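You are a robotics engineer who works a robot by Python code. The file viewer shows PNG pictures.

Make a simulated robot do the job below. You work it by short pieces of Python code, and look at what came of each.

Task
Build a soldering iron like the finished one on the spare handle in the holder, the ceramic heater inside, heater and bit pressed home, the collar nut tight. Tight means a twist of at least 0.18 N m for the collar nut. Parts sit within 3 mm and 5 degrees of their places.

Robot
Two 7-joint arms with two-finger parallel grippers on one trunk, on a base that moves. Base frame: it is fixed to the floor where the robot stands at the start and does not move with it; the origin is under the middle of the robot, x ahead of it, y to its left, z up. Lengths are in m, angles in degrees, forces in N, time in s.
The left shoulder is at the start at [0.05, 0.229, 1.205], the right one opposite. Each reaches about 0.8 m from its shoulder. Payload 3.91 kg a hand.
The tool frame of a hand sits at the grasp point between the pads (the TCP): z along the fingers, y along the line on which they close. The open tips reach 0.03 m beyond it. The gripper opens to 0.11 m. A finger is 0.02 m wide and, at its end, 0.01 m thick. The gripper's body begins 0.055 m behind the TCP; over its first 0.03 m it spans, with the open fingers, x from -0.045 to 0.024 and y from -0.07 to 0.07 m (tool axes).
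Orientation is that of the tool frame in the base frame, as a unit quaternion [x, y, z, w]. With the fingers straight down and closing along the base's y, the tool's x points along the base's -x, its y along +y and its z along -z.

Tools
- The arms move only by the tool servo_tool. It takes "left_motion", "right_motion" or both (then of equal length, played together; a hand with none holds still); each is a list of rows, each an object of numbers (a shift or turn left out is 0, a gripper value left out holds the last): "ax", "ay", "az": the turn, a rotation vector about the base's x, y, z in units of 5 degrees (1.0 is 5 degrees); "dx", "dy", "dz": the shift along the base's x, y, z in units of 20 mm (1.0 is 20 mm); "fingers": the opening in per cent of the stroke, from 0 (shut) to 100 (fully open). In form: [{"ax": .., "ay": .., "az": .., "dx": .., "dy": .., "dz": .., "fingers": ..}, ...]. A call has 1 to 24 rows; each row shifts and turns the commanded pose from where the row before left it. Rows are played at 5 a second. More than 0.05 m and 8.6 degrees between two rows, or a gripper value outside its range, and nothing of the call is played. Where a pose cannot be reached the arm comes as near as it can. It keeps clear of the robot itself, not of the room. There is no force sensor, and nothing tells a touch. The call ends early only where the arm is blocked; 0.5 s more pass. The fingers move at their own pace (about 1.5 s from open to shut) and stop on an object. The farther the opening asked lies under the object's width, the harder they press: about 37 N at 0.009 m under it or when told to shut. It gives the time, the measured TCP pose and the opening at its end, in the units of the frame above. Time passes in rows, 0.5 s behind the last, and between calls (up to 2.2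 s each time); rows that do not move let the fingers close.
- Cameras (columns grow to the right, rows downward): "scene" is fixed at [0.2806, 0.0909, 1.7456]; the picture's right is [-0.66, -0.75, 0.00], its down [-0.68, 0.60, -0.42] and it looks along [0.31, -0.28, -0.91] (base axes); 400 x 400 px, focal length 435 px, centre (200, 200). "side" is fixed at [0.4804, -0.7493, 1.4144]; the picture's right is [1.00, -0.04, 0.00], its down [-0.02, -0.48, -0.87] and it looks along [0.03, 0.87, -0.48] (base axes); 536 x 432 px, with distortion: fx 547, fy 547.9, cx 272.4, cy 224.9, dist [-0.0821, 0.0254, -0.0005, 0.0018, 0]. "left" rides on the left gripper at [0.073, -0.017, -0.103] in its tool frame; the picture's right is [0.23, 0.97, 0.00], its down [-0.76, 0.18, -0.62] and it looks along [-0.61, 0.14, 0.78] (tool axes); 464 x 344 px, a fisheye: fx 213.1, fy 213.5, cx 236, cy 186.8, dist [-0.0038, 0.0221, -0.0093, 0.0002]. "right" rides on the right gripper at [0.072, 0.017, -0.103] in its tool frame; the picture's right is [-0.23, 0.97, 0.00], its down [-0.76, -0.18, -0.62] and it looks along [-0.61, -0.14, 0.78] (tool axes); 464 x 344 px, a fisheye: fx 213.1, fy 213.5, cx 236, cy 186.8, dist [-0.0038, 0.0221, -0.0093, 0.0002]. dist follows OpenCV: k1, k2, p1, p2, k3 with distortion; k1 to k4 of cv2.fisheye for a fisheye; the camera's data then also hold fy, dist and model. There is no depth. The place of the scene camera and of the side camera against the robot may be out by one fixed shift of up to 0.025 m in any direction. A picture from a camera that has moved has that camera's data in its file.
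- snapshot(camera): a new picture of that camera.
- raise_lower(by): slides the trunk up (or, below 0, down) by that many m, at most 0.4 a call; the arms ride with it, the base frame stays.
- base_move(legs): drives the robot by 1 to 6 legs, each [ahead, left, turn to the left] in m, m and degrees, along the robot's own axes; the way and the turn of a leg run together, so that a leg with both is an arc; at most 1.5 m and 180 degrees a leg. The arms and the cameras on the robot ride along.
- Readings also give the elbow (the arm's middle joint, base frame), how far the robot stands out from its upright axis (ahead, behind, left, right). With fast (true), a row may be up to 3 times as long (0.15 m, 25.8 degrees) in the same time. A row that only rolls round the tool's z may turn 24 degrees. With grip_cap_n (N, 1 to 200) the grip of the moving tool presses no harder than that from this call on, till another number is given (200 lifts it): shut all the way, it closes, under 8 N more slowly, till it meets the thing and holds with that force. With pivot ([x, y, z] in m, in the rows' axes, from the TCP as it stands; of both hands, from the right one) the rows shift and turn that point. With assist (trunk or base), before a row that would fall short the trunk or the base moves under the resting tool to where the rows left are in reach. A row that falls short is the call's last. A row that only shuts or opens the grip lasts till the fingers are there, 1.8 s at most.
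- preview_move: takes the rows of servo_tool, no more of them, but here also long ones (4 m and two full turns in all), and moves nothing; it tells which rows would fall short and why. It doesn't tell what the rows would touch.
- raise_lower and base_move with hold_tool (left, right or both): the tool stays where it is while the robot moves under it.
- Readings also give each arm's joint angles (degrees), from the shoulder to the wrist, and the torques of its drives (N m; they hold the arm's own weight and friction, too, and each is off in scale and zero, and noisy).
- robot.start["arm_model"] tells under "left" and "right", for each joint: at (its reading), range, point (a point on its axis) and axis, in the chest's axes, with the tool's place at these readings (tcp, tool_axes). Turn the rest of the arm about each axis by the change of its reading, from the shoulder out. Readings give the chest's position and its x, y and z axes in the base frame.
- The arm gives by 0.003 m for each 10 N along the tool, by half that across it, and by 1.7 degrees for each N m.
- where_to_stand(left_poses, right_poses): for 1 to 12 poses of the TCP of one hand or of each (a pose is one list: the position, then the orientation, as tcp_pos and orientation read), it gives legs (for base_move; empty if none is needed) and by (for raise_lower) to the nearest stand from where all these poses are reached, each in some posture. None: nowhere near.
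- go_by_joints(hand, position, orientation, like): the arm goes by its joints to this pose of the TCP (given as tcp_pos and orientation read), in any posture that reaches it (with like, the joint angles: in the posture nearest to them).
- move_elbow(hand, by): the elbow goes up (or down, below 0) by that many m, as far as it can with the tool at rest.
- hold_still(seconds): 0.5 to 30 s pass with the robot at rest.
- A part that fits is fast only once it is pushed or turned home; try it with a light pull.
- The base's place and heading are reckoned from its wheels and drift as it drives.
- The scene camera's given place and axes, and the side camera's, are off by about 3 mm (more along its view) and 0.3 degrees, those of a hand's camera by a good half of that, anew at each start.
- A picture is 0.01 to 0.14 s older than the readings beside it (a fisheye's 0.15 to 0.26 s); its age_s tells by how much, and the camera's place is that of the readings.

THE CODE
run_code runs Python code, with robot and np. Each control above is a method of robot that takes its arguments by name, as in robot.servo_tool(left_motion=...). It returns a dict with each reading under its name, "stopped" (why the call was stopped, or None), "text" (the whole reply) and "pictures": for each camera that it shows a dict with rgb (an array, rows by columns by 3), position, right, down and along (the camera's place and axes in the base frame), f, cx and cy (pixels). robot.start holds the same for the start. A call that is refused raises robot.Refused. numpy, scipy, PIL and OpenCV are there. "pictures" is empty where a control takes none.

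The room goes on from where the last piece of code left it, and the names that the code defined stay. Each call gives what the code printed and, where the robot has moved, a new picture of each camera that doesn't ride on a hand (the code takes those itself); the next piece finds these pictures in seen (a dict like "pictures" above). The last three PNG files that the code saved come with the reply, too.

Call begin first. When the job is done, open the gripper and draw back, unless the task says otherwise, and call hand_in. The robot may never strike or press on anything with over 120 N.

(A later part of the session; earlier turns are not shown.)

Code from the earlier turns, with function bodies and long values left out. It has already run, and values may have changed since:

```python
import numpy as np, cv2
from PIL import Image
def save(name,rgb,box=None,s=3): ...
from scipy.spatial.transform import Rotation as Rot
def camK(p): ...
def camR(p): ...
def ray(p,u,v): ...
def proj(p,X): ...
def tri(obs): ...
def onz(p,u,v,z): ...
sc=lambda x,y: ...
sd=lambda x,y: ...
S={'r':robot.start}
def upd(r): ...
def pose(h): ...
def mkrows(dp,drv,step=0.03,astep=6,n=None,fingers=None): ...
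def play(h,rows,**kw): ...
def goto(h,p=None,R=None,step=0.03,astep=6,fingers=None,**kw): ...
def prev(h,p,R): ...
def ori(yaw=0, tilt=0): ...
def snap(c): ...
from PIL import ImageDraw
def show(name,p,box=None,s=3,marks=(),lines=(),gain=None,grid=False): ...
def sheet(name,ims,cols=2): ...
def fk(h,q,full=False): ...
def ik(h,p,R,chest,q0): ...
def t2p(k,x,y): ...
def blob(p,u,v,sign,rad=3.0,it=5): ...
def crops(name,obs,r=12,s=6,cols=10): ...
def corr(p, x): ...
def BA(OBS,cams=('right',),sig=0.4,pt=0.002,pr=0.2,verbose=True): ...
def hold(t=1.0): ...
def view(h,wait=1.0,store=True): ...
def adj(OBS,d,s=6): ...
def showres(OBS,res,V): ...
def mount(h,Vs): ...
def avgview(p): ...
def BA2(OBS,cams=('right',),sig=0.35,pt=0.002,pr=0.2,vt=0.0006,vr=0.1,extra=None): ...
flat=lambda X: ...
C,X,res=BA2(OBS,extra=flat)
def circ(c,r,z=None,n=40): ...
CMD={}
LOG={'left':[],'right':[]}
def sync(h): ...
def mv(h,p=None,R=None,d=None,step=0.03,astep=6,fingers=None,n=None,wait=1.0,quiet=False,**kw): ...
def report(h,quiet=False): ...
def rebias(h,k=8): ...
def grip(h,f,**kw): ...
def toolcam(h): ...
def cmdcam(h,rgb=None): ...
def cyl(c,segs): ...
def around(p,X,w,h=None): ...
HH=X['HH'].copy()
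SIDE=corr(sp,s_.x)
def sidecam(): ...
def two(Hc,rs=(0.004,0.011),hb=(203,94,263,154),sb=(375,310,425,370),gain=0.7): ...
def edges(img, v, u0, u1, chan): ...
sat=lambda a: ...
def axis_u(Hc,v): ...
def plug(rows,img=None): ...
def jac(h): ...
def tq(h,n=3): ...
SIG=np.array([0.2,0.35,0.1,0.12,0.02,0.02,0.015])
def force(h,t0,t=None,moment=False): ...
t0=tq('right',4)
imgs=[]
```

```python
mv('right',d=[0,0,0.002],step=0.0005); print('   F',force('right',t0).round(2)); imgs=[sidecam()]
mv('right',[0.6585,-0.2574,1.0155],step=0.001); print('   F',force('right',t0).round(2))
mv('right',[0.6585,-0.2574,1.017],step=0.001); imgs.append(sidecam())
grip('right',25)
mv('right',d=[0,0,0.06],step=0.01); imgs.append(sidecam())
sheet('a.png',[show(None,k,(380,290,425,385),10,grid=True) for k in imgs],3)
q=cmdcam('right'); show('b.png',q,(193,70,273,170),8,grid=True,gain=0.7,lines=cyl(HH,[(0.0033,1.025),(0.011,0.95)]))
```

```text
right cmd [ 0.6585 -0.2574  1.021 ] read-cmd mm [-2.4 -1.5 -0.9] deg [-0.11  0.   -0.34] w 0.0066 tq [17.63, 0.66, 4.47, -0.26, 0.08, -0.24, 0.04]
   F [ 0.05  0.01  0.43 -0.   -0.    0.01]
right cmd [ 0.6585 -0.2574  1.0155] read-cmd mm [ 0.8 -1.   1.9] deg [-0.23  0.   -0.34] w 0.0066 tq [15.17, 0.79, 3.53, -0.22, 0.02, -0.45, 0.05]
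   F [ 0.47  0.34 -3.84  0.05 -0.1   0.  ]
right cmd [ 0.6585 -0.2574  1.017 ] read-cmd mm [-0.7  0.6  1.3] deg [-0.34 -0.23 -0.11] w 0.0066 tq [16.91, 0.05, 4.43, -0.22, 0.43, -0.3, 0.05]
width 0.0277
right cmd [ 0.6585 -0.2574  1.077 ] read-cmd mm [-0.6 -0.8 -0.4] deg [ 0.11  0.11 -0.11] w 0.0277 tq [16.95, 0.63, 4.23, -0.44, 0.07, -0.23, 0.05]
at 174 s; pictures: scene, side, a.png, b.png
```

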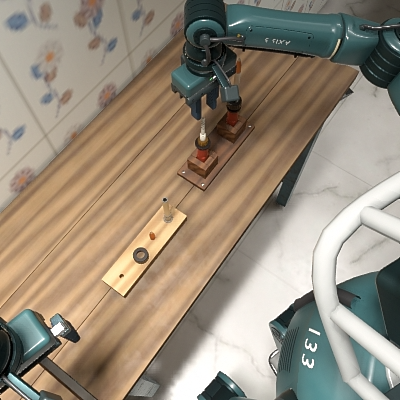

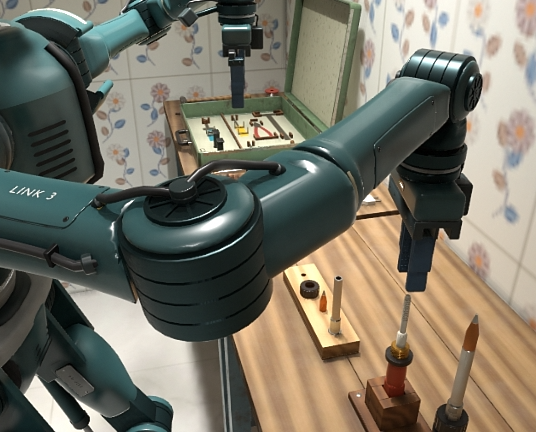

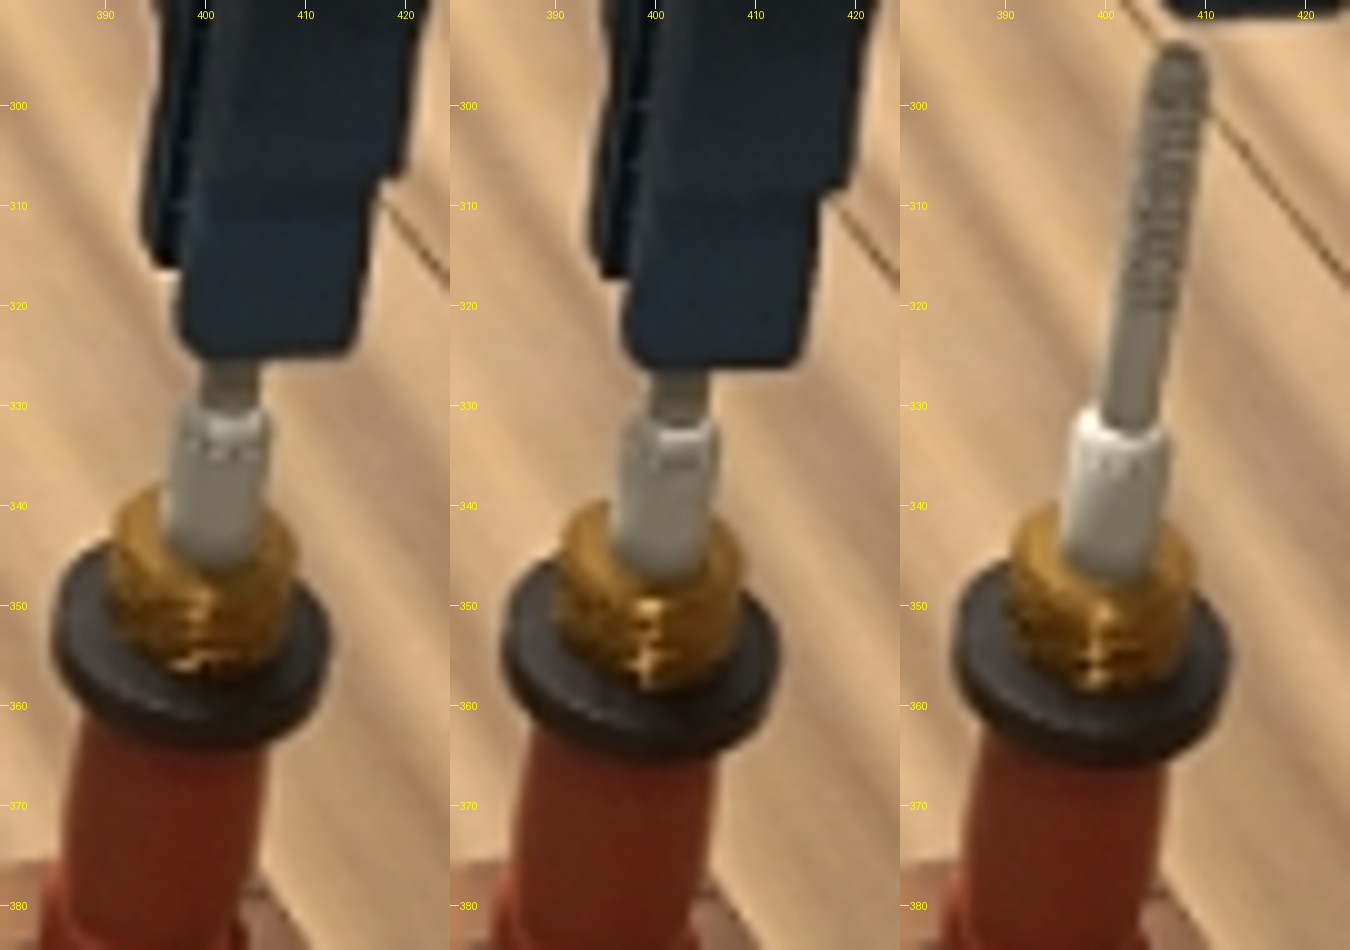

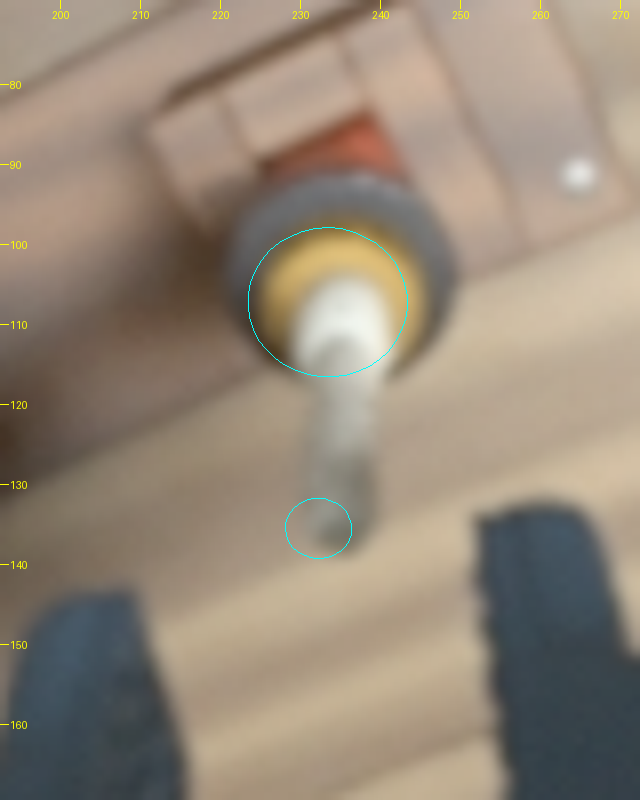

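```python
ST=X['ST'].copy()
mv('right',[ST[0],ST[1],1.077],fingers=35)
mv('right',[ST[0],ST[1],0.985],step=0.02)
q=cmdcam('right')
show('a.png',q,around(q,ST-[0,0,.04],40,55),9,grid=True,gain=0.8,lines=cyl(ST,[(0.006,0.9456),(0.0105,0.848)]))
s=sidecam(); show('b.png',s,(305,240,385,350),8,grid=True,lines=[[ST,ST-[0,0,0.1]]])
```

```text
right cmd [ 0.6033 -0.1061  1.077 ] read-cmd mm [-2.   0.5 -0.6] deg [ 0.11  0.11 -0.11] w 0.0385 tq [16.83, 0.83, 4.27, -0.61, 0.09, -0.24, 0.05]
right cmd [ 0.6033 -0.1061  0.985 ] read-cmd mm [-0.4  1.8  2.7] deg [ 0.11  0.11 -0.11] w 0.0385 tq [16.86, 0.3, 4.38, -0.17, 0.08, -0.25, 0.05]
at 179 s; pictures: scene, side, a.png, b.png
```

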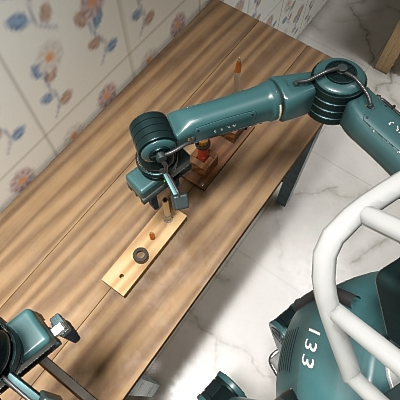

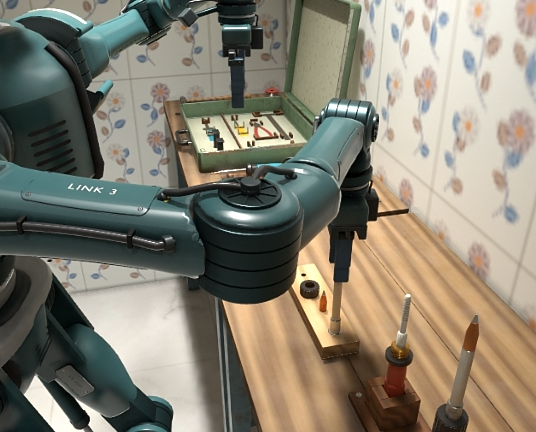

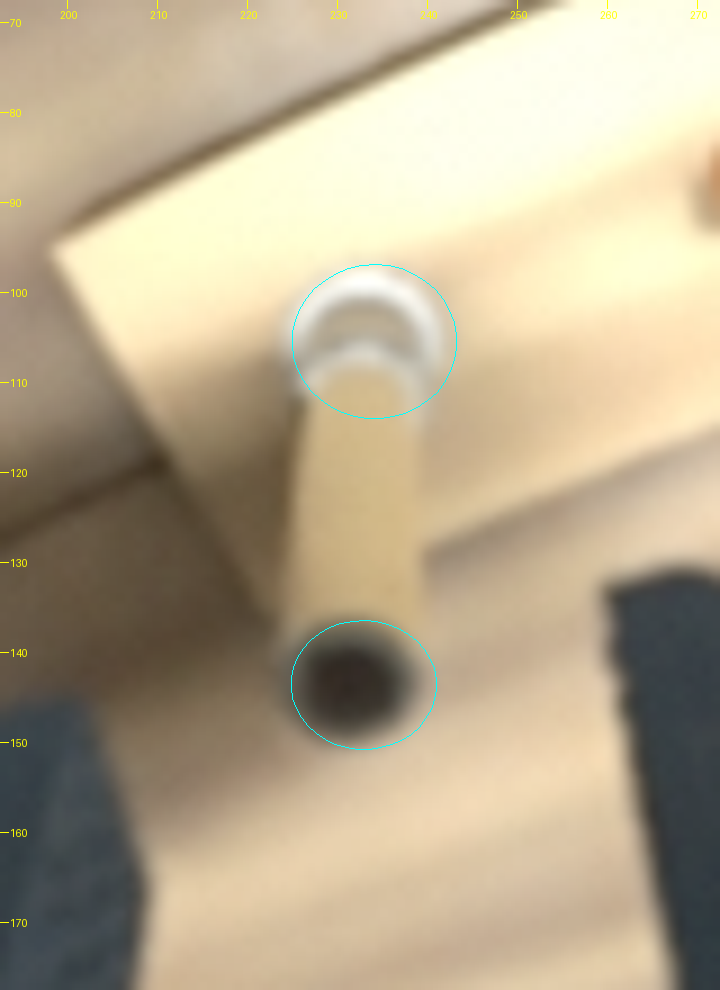

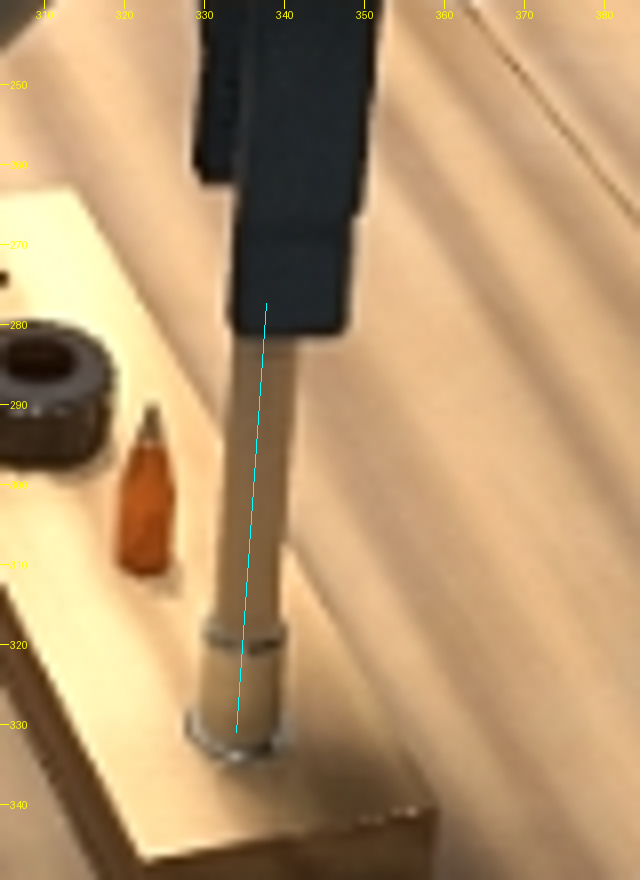

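```python
mv('right',[ST[0],ST[1]-0.0008,0.934],step=0.012)
q=cmdcam('right'); pp=CMD['right'][0]
show('a.png',q,around(q,ST-[0,0,.05],40,55),9,grid=True,gain=0.8,lines=cyl(pp,[(0.006,0.9456),(0.0105,0.848)]))
```

```text
right cmd [ 0.6033 -0.1069  0.934 ] read-cmd mm [-2.   1.2  1.9] deg [ 0.11  0.11 -0.11] w 0.0385 tq [16.9, 0.36, 4.29, 0.05, 0.12, -0.23, 0.04]
at 182 s; pictures: scene, side, a.png
```

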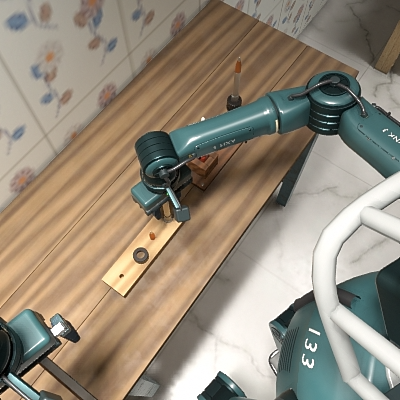

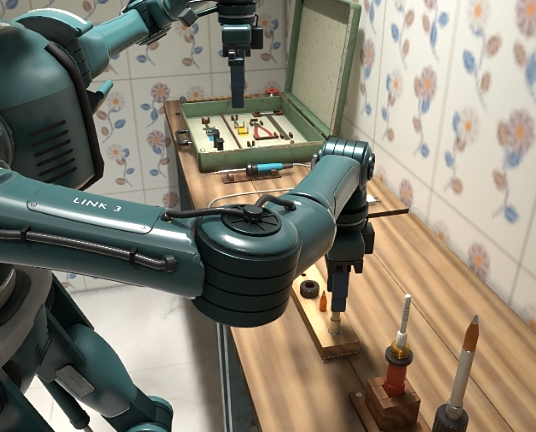

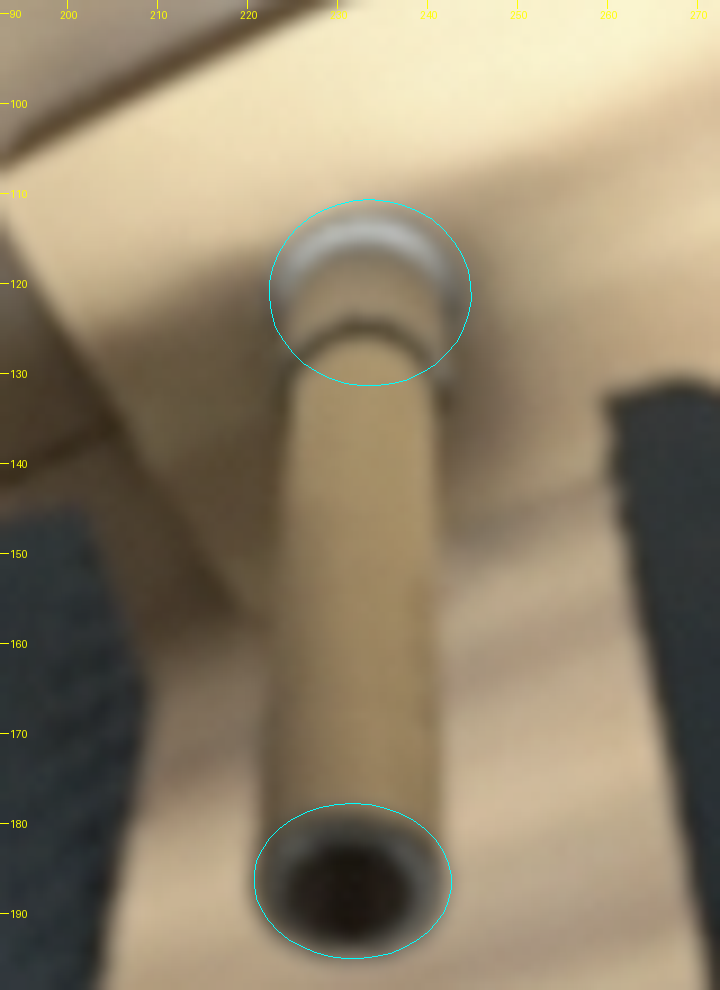

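```python
grip('right',17,grip_cap_n=25)
grip('right',0,grip_cap_n=25)
t0=tq('right')
mv('right',d=[0,0,0.008],step=0.002); print(force('right',t0).round(2))
mv('right',d=[0,0,0.06],step=0.008)
s1=sidecam()
mv('right',[ST[0],ST[1],1.14])
mv('right',[0.6585,-0.2574,1.14])
mv('right',[0.6585,-0.2574,1.122],step=0.006)
q=cmdcam('right'); s=sidecam()
show('b.png',s1,(305,240,385,350),8,grid=True)
sheet('a.png',[show(None,q,(203,84,263,154),12,grid=True,gain=0.7),show(None,s,(380,255,440,325),12,grid=True,lines=[[HH+[0,0,.03],HH+[0,0,.14]]])])
```

```text
width 0.0185
width 0.0115
right cmd [ 0.6033 -0.1069  0.942 ] read-cmd mm [-1.5  0.1  0.8] deg [ 0.    0.11 -0.23] w 0.0115 tq [16.77, 0.25, 4.39, 0.05, 0.06, -0.26, 0.05]
[ 0.43 -0.    0.41 -0.01  0.08 -0.01]
right cmd [ 0.6033 -0.1069  1.002 ] read-cmd mm [-1.9 -0.7 -1. ] deg [ 0.    0.11 -0.23] w 0.0115 tq [16.84, 0.39, 4.49, -0.18, 0.06, -0.25, 0.06]
right cmd [ 0.6033 -0.1061  1.14  ] read-cmd mm [ 1.4  1.5 -0.4] deg [ 0.    0.11 -0.23] w 0.0115 tq [16.86, 1.09, 4.29, -0.92, 0.11, -0.25, 0.05]
right cmd [ 0.6585 -0.2574  1.14  ] read-cmd mm [-0.2 -1.   0.7] deg [-0.11 -0.11 -0.23] w 0.0115 tq [17.41, 0.29, 4.2, -0.83, 0.07, -0.23, 0.06]
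right cmd [ 0.6585 -0.2574  1.122 ] read-cmd mm [-1.2  0.7  0.5] deg [-0.11 -0.11 -0.23] w 0.0115 tq [17.64, 0.42, 4.31, -0.75, 0.05, -0.23, 0.04]
at 200 s; pictures: scene, side, b.png, a.png
```

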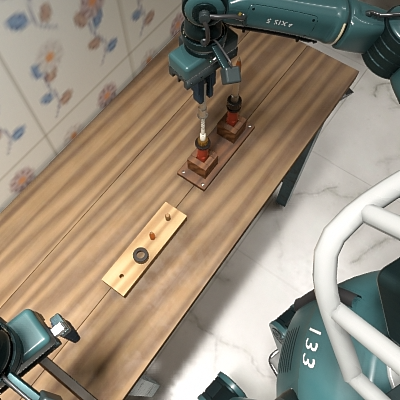

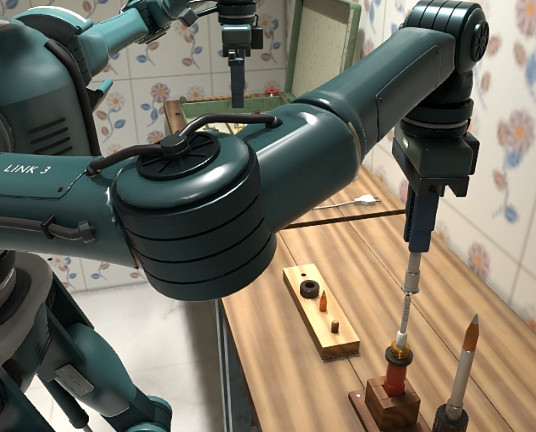

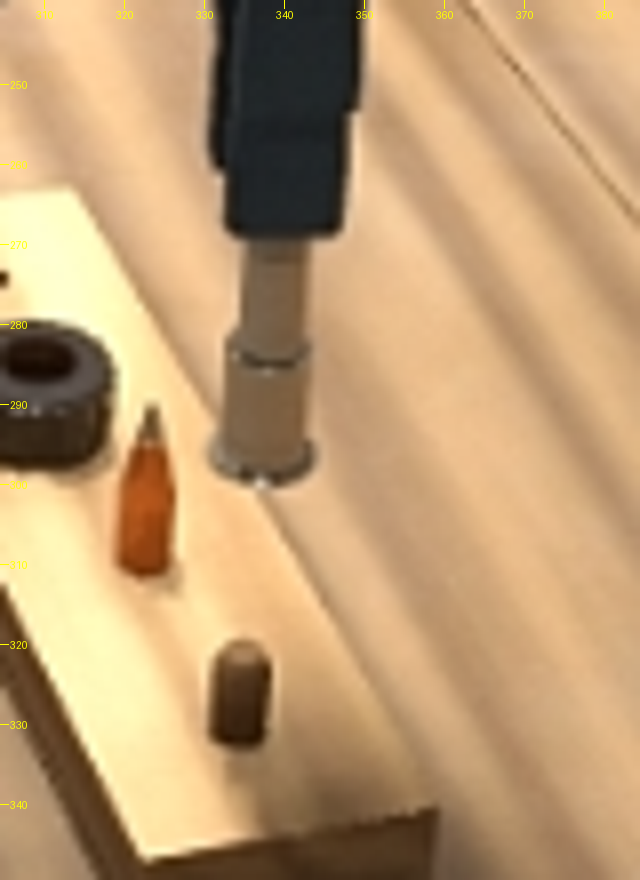

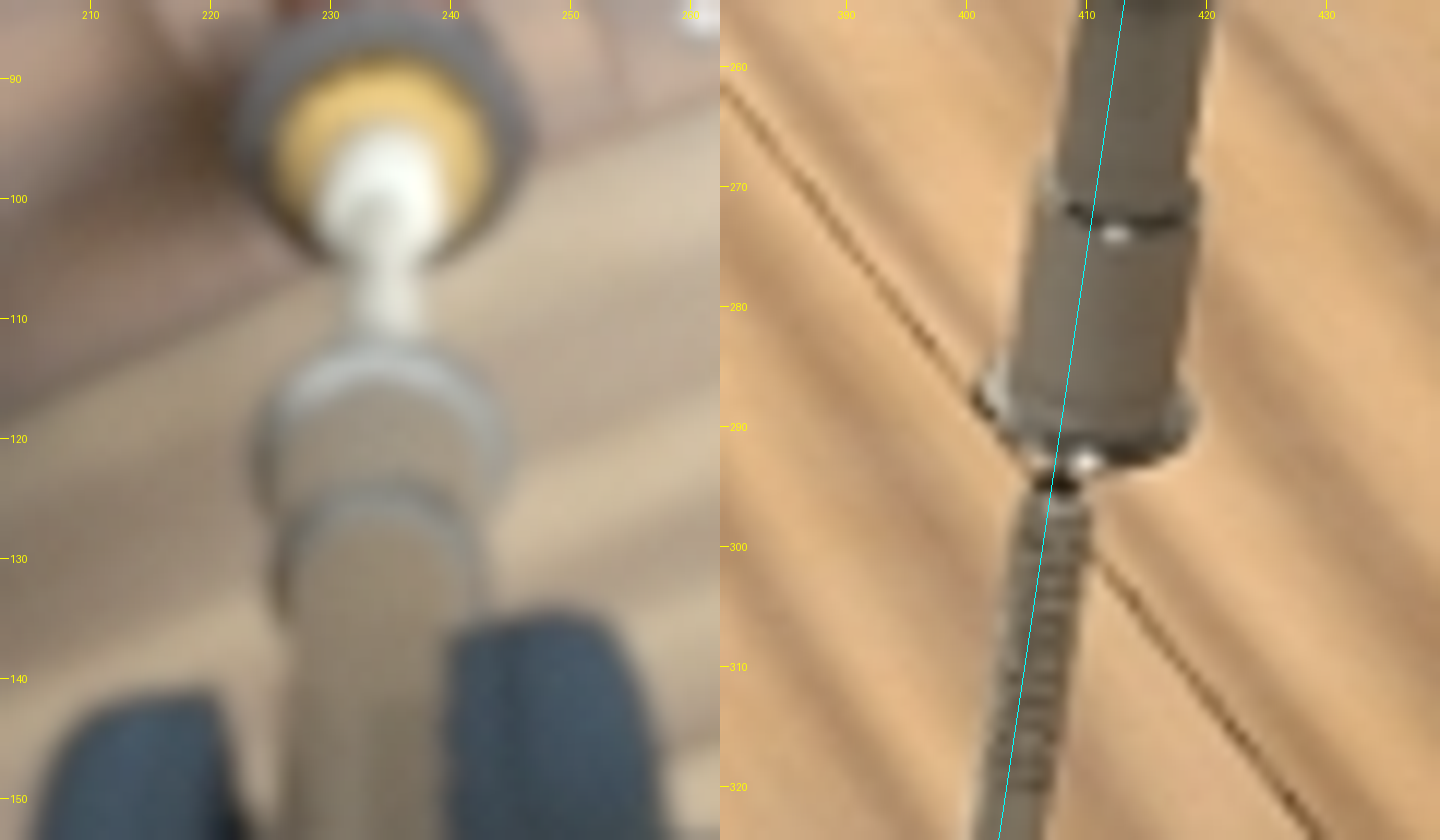

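```python
mv('right',d=[-0.0013,0,-0.004],step=0.002); t0=tq('right',4)
def look(hb=(203,84,263,154),sb=(378,275,438,365),sc=10):
    q=cmdcam('right'); s=sidecam()
    sheet('a.png',[show(None,q,hb,12,grid=True,gain=0.7),show(None,s,sb,sc,grid=True,lines=[[HH+[0,0,.0],HH+[0,0,.16]]])]); return q,s
for i in range(4):
    mv('right',d=[0,0,-0.004],step=0.001); w=force('right',t0); print('   F',w.round(2))
    if abs(w[2])>2.5: break
q,s=look()
```

```text
right cmd [ 0.6572 -0.2574  1.118 ] read-cmd mm [-1.4 -0.3  0.7] deg [-0.11 -0.11 -0.23] w 0.0115 tq [17.59, 0.51, 4.23, -0.74, 0.05, -0.22, 0.06]
right cmd [ 0.6572 -0.2574  1.114 ] read-cmd mm [-1.4  0.2  0.9] deg [-0.11 -0.11 -0.23] w 0.0115 tq [17.43, 0.14, 4.31, -0.7, 0.06, -0.22, 0.04]
   F [ 0.02 -0.02  0.01  0.01  0.    0.01]
right cmd [ 0.6572 -0.2574  1.11  ] read-cmd mm [-1.3  0.2  0.2] deg [-0.11 -0.11 -0.23] w 0.0115 tq [17.49, 0.29, 4.38, -0.69, 0.06, -0.21, 0.04]
   F [ 0.03 -0.13  0.09  0.03  0.    0.01]
right cmd [ 0.6572 -0.2574  1.106 ] read-cmd mm [-0.1  0.2  0.8] deg [-0.11 -0.11 -0.23] w 0.0115 tq [17.22, 0.36, 4.34, -0.7, 0.06, -0.23, 0.05]
   F [-0.19 -0.06 -0.13  0.02 -0.04  0.01]
right cmd [ 0.6572 -0.2574  1.102 ] read-cmd mm [-1.2  0.7  0.9] deg [-0.11 -0.11 -0.23] w 0.0115 tq [17.46, 0.49, 4.35, -0.73, 0.07, -0.22, 0.05]
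   F [-0.04 -0.21 -0.1   0.04 -0.    0.01]
at 215 s; pictures: scene, side, a.png
```

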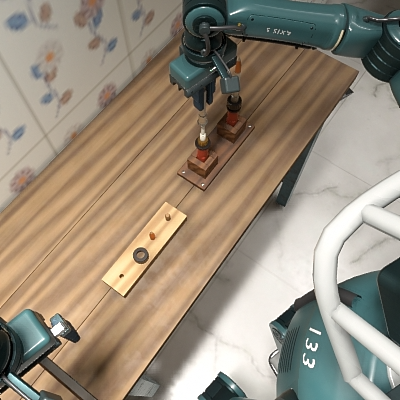

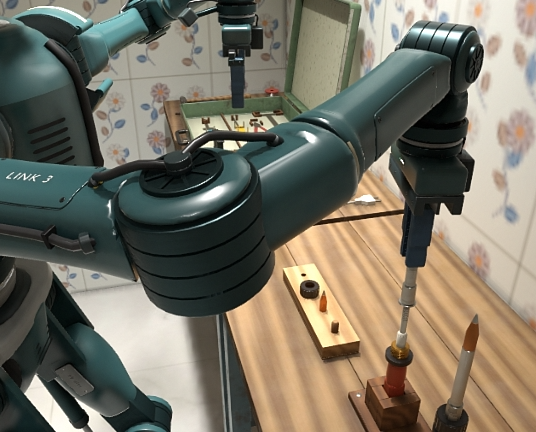

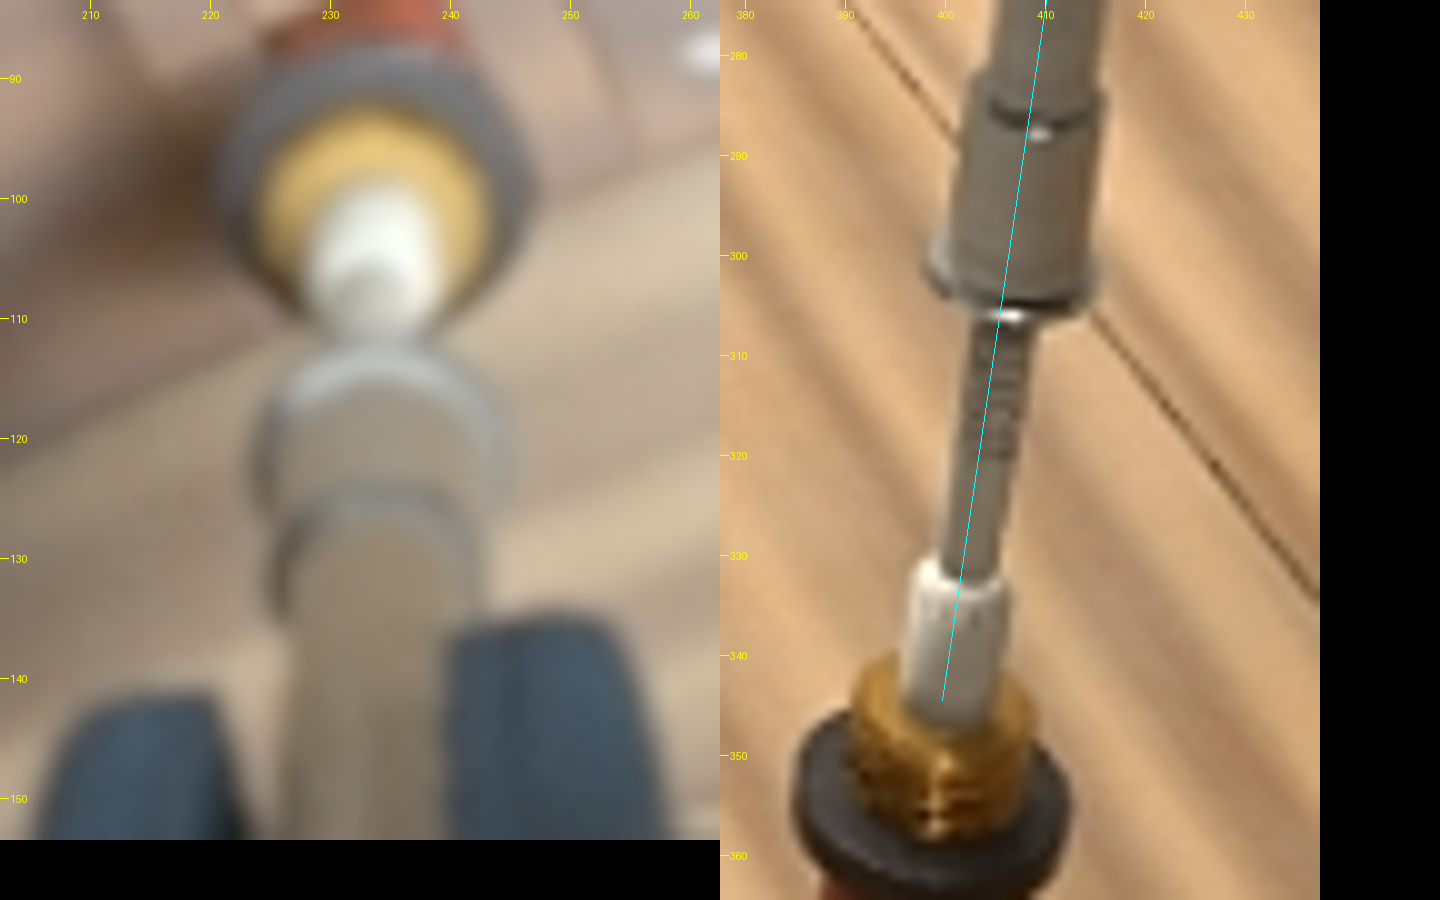

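```python
mv('right',d=[0,-0.0006,-0.002],step=0.001)
while CMD['right'][0][2]>1.0335:
    dz=0.004 if CMD['right'][0][2]>1.043 else 0.0015
    mv('right',d=[0,0,-dz],step=0.001,quiet=True); w=force('right',t0,tq('right',2)); print(CMD['right'][0][2].round(4),LOG['right'][-1][:3].round(1),'   F',w.round(2))
    if abs(w[2])>3 or np.hypot(w[0],w[1])>3: break
q,s=look()
```

```text
right cmd [ 0.6572 -0.258   1.1   ] read-cmd mm [-1.3 -0.6  0.3] deg [-0.11 -0.11 -0.23] w 0.0115 tq [17.64, 0.19, 4.37, -0.77, 0.07, -0.23, 0.04]
1.096 [-0.9  0.1 -0.5]    F [-0.2  -0.05 -0.1   0.02 -0.03  0.01]
1.092 [0.1 1.  0. ]    F [-0.1   0.01  0.13  0.01 -0.03  0.01]
1.088 [-0.8 -0.8  0.1]    F [ 0.05  0.08  0.04 -0.02 -0.   -0.  ]
1.084 [-1.5  0.  -0.8]    F [-0.03 -0.04  0.23  0.   -0.01  0.01]
1.08 [-2.  -0.4 -1.2]    F [-0.04 -0.15  0.06  0.03  0.01  0.01]
1.076 [-2.   0.2  0.3]    F [-0.31 -0.03  0.21  0.02 -0.04  0.01]
1.072 [-1.7  0.7  0.1]    F [-0.23 -0.11  0.28  0.03 -0.03  0.01]
1.068 [-1.7  0.8 -0.4]    F [-0.25  0.04  0.23 -0.01 -0.05  0.01]
1.064 [-0.5  0.3 -1.7]    F [-0.12 -0.13  0.42  0.01 -0.05  0.01]
1.06 [-1.6  0.5  0. ]    F [-0.37 -0.02  0.23  0.   -0.06  0.  ]
1.056 [-1.5  0.5  0.2]    F [-0.54  0.14  0.41 -0.01 -0.1   0.01]
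1.052 [-0.7 -0.2 -0.1]    F [-0.39 -0.06  0.25  0.02 -0.07  0.01]
1.048 [-0.6  0.3 -0.3]    F [-0.42 -0.05  0.31  0.02 -0.08  0.01]
1.044 [-0.4 -1.3  1.4]    F [-0.68  0.01  0.33 -0.01 -0.11  0.01]
1.04 [-1.6 -0.3  0.6]    F [-0.64  0.03  0.24  0.01 -0.12  0.01]
1.0385 [-0.1 -0.2 -0.1]    F [-0.53 -0.05  0.36  0.03 -0.1   0.02]
1.037 [-0.2  0.   1. ]    F [-0.34  0.33 -3.53  0.   -0.13  0.  ]
at 261 s; pictures: scene, side, a.png
```

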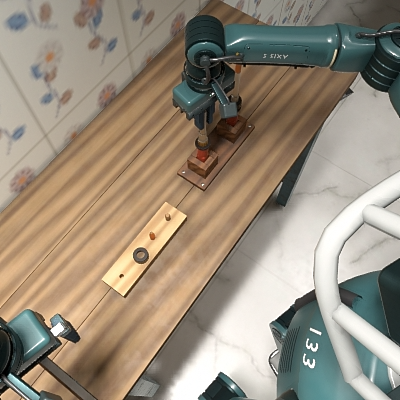

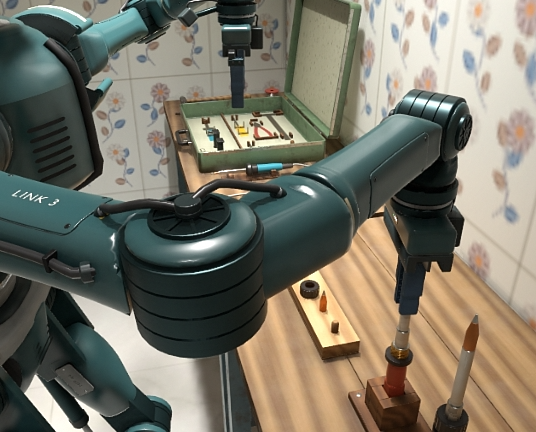

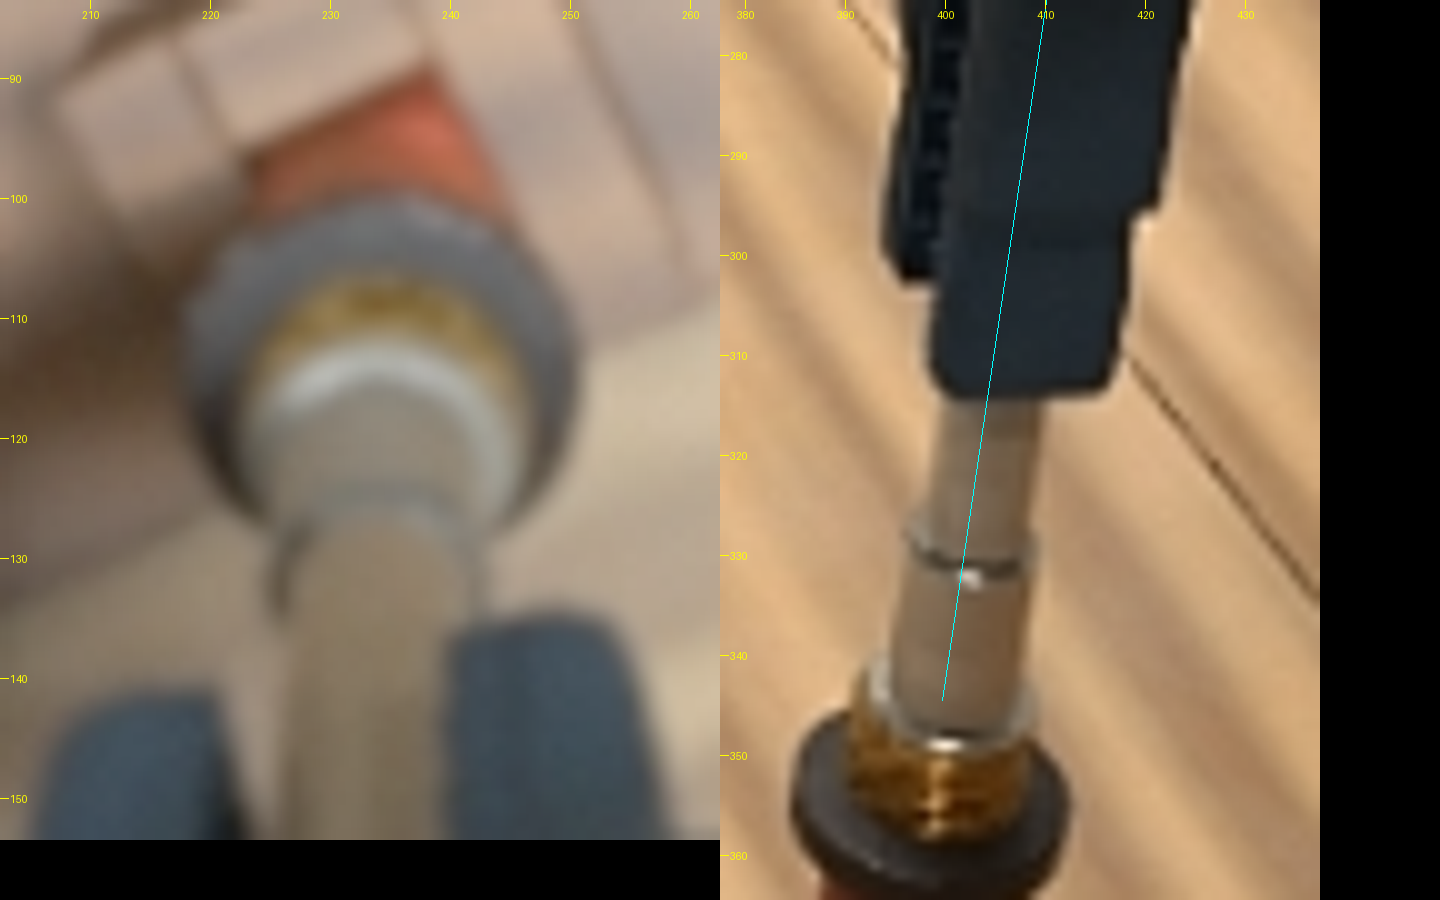

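```python
mv('right',d=[0,0,-0.002],step=0.001); print(force('right',t0).round(2))
mv('right',d=[0,0,0.0027],step=0.001)
grip('right',30)
mv('right',d=[0,0,0.07],step=0.01)
q=cmdcam('right'); s=sidecam()
show('a.png',q,(193,70,273,170),8,grid=True,gain=0.7,lines=cyl(HH,[(0.006,1.05),(0.011,0.95)]))
show('b.png',s,(360,260,500,432),6,grid=True,lines=[[HH+[0,0,.0],HH+[0,0,.1]]])
```

```text
right cmd [ 0.6572 -0.258   1.035 ] read-cmd mm [-0.3  0.2  3. ] deg [-0.11 -0.23 -0.23] w 0.0115 tq [14.07, 0.41, 3.23, -0.49, 0.05, -0.34, 0.05]
[-0.37  0.3  -5.08  0.05 -0.14  0.01]
right cmd [ 0.6572 -0.258   1.0377] read-cmd mm [-0.1  0.1  0.3] deg [-0.11 -0.11 -0.23] w 0.0115 tq [15.62, 0.6, 3.78, -0.49, 0.05, -0.24, 0.05]
width 0.0329
right cmd [ 0.6572 -0.258   1.1077] read-cmd mm [-0.2 -0.5  0. ] deg [-0.11 -0.11 -0.23] w 0.0329 tq [17.1, 0.4, 4.27, -0.79, 0.05, -0.23, 0.05]
at 269 s; pictures: scene, side, a.png, b.png
```

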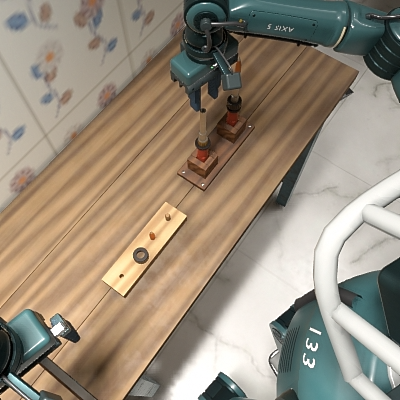

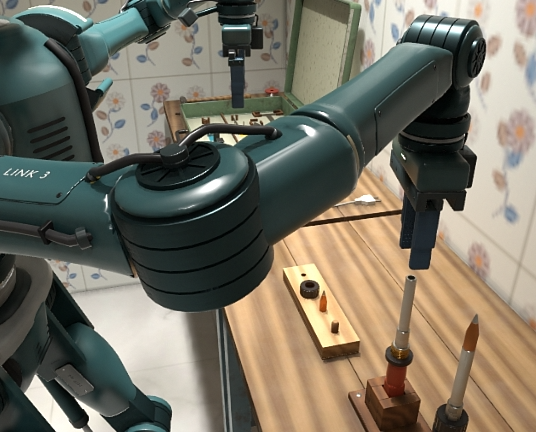

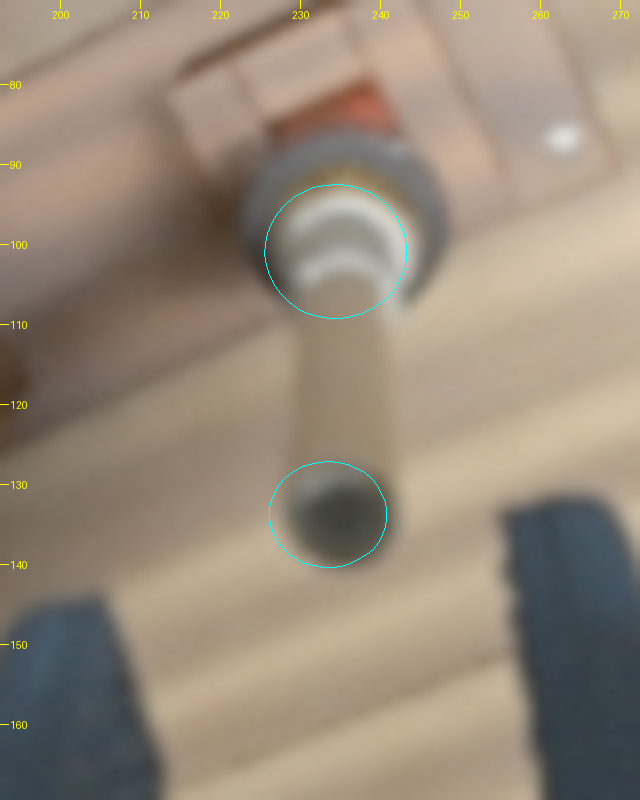

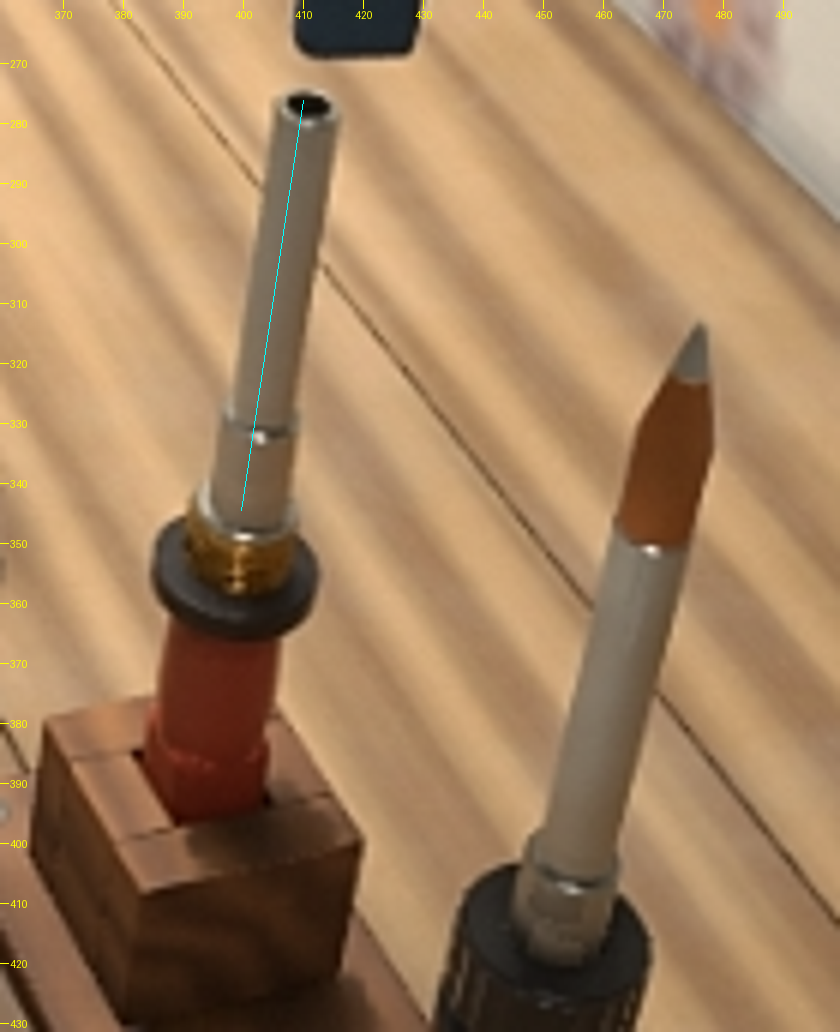

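```python
mv('right',[0.56,-0.27,1.115],fingers=100)
print(prev('right',[0.59,-0.335,0.965],ori(13,55)))
mv('right',[0.56,-0.33,1.02],ori(13,55))
mv('right',[0.60,-0.332,0.962],ori(13,55),step=0.015)
REF=cmdcam('right')
show('a.png',REF,(140,90,330,230),6.5,grid=True,gain=0.65)
print(S['r']['right_elbow'],S['r']['right_joint angles'])
```

```text
right cmd [ 0.56  -0.27   1.115] read-cmd mm [ 0.7 -1.3  0.9] deg [ 0.23 -0.23 -0.23] w 0.1097 tq [14.14, -0.01, 4.37, -1.13, 0.03, -0.25, 0.03]
every row is in reach
right cmd [ 0.56 -0.33  1.02] read-cmd mm [-2.4  0.5  1.9] deg [ 0.11 -0.13 -0.01] w 0.1097 tq [8.07, 2.0, 3.6, 0.63, -0.87, -0.48, 0.04]
right cmd [ 0.6   -0.332  0.962] read-cmd mm [0.3 0.6 0.8] deg [ 0.11 -0.13 -0.01] w 0.1097 tq [9.13, 4.32, 4.01, 1.39, -0.79, -0.59, 0.04]
[0.271, -0.606, 1.1078] [43.1, 66.8, -66.0, 126.7, -164.0, 50.4, -115.0]
at 278 s; pictures: scene, side, a.png
```

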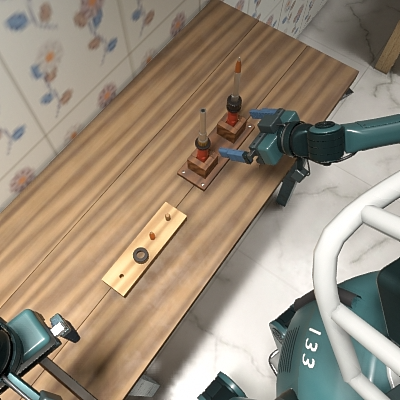

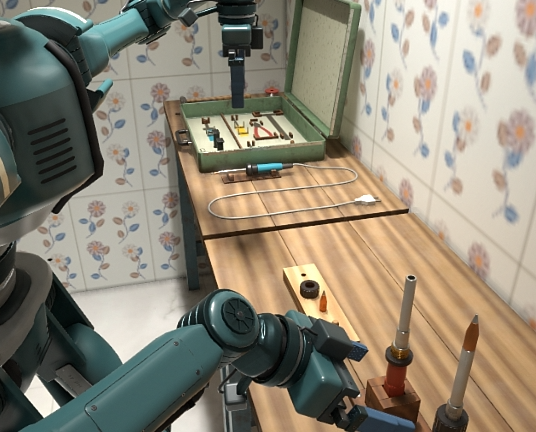

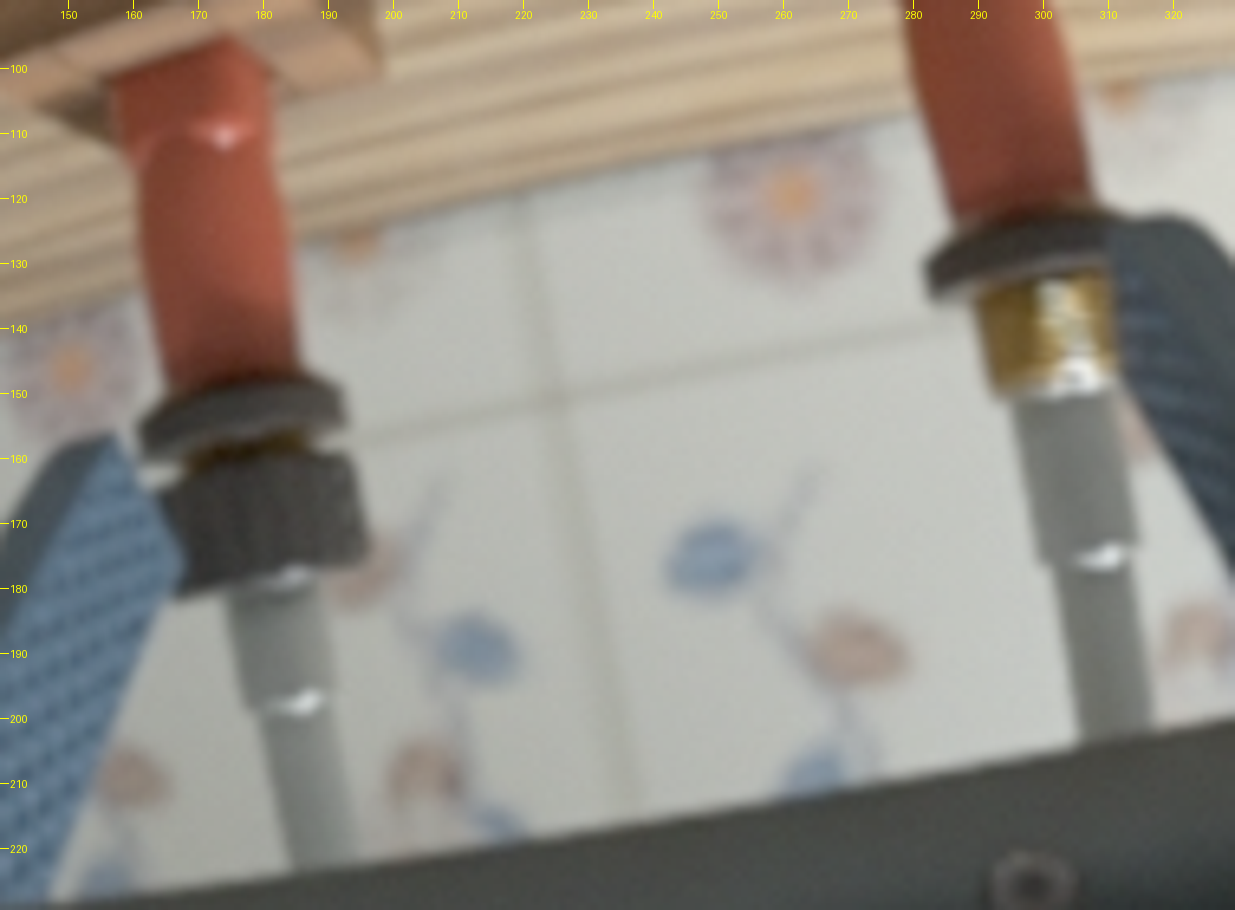

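```python
def rect(p,c,z0,z1,w=0.03,s=10,gain=0.7,lab=''):
    c=np.array(c,float); d=c[:2]-np.array(p['position'])[:2]; d/=np.linalg.norm(d); rt=np.array([d[1],-d[0],0])
    a=np.arange(-w*1000*s,w*1000*s)/s/1000; z=z1-np.arange(0,(z1-z0)*1000*s)/s/1000
    A,Z=np.meshgrid(a,z); Pts=np.c_[c[0]+A.ravel()*rt[0],c[1]+A.ravel()*rt[1],Z.ravel()]
    uv=proj(p,Pts).astype(np.float32).reshape(*A.shape,2)
    im=cv2.remap((255*(p['rgb']/255.)**gain).astype(np.uint8),uv[...,0],uv[...,1],cv2.INTER_CUBIC); im=Image.fromarray(im); dr=ImageDraw.Draw(im)
    for zz in range(int(np.ceil(z0*200))*5,int(z1*1000),5):
        y=(z1*1000-zz)*s; dr.line([0,y,12,y],fill=(255,0,0)); dr.text((14,y-5),str(zz),fill=(255,0,0))
    for aa in range(-int(w*200)*5,int(w*1000),5):
        x=(aa+w*1000)*s; dr.line([x,0,x,10],fill=(255,0,0)); dr.text((x-5,11),str(aa),fill=(255,0,0))
    for y in range(0,im.height,8): dr.point([w*1000*s,y],fill=(0,255,255)); dr.point([w*1000*s,y+1],fill=(0,255,255))
    dr.text((40,25),f'{lab} right={rt[:2].round(2)}',fill=(0,0,255))
    return im
FI,e=tri([(SIDE,476.3,313.3),(REF,*proj(REF,[0.6837,-0.375,1.088]))]); print(FI,e)
FI=np.array([0.6837,-0.375,0.95])
sheet('a.png',[rect(REF,FI,0.915,0.99),rect(REF,HH,0.915,0.99)])
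```

```text
[ 0.6841 -0.3749  1.0885] [0.0003, 0.0003]
at 278 s; pictures: a.png
```

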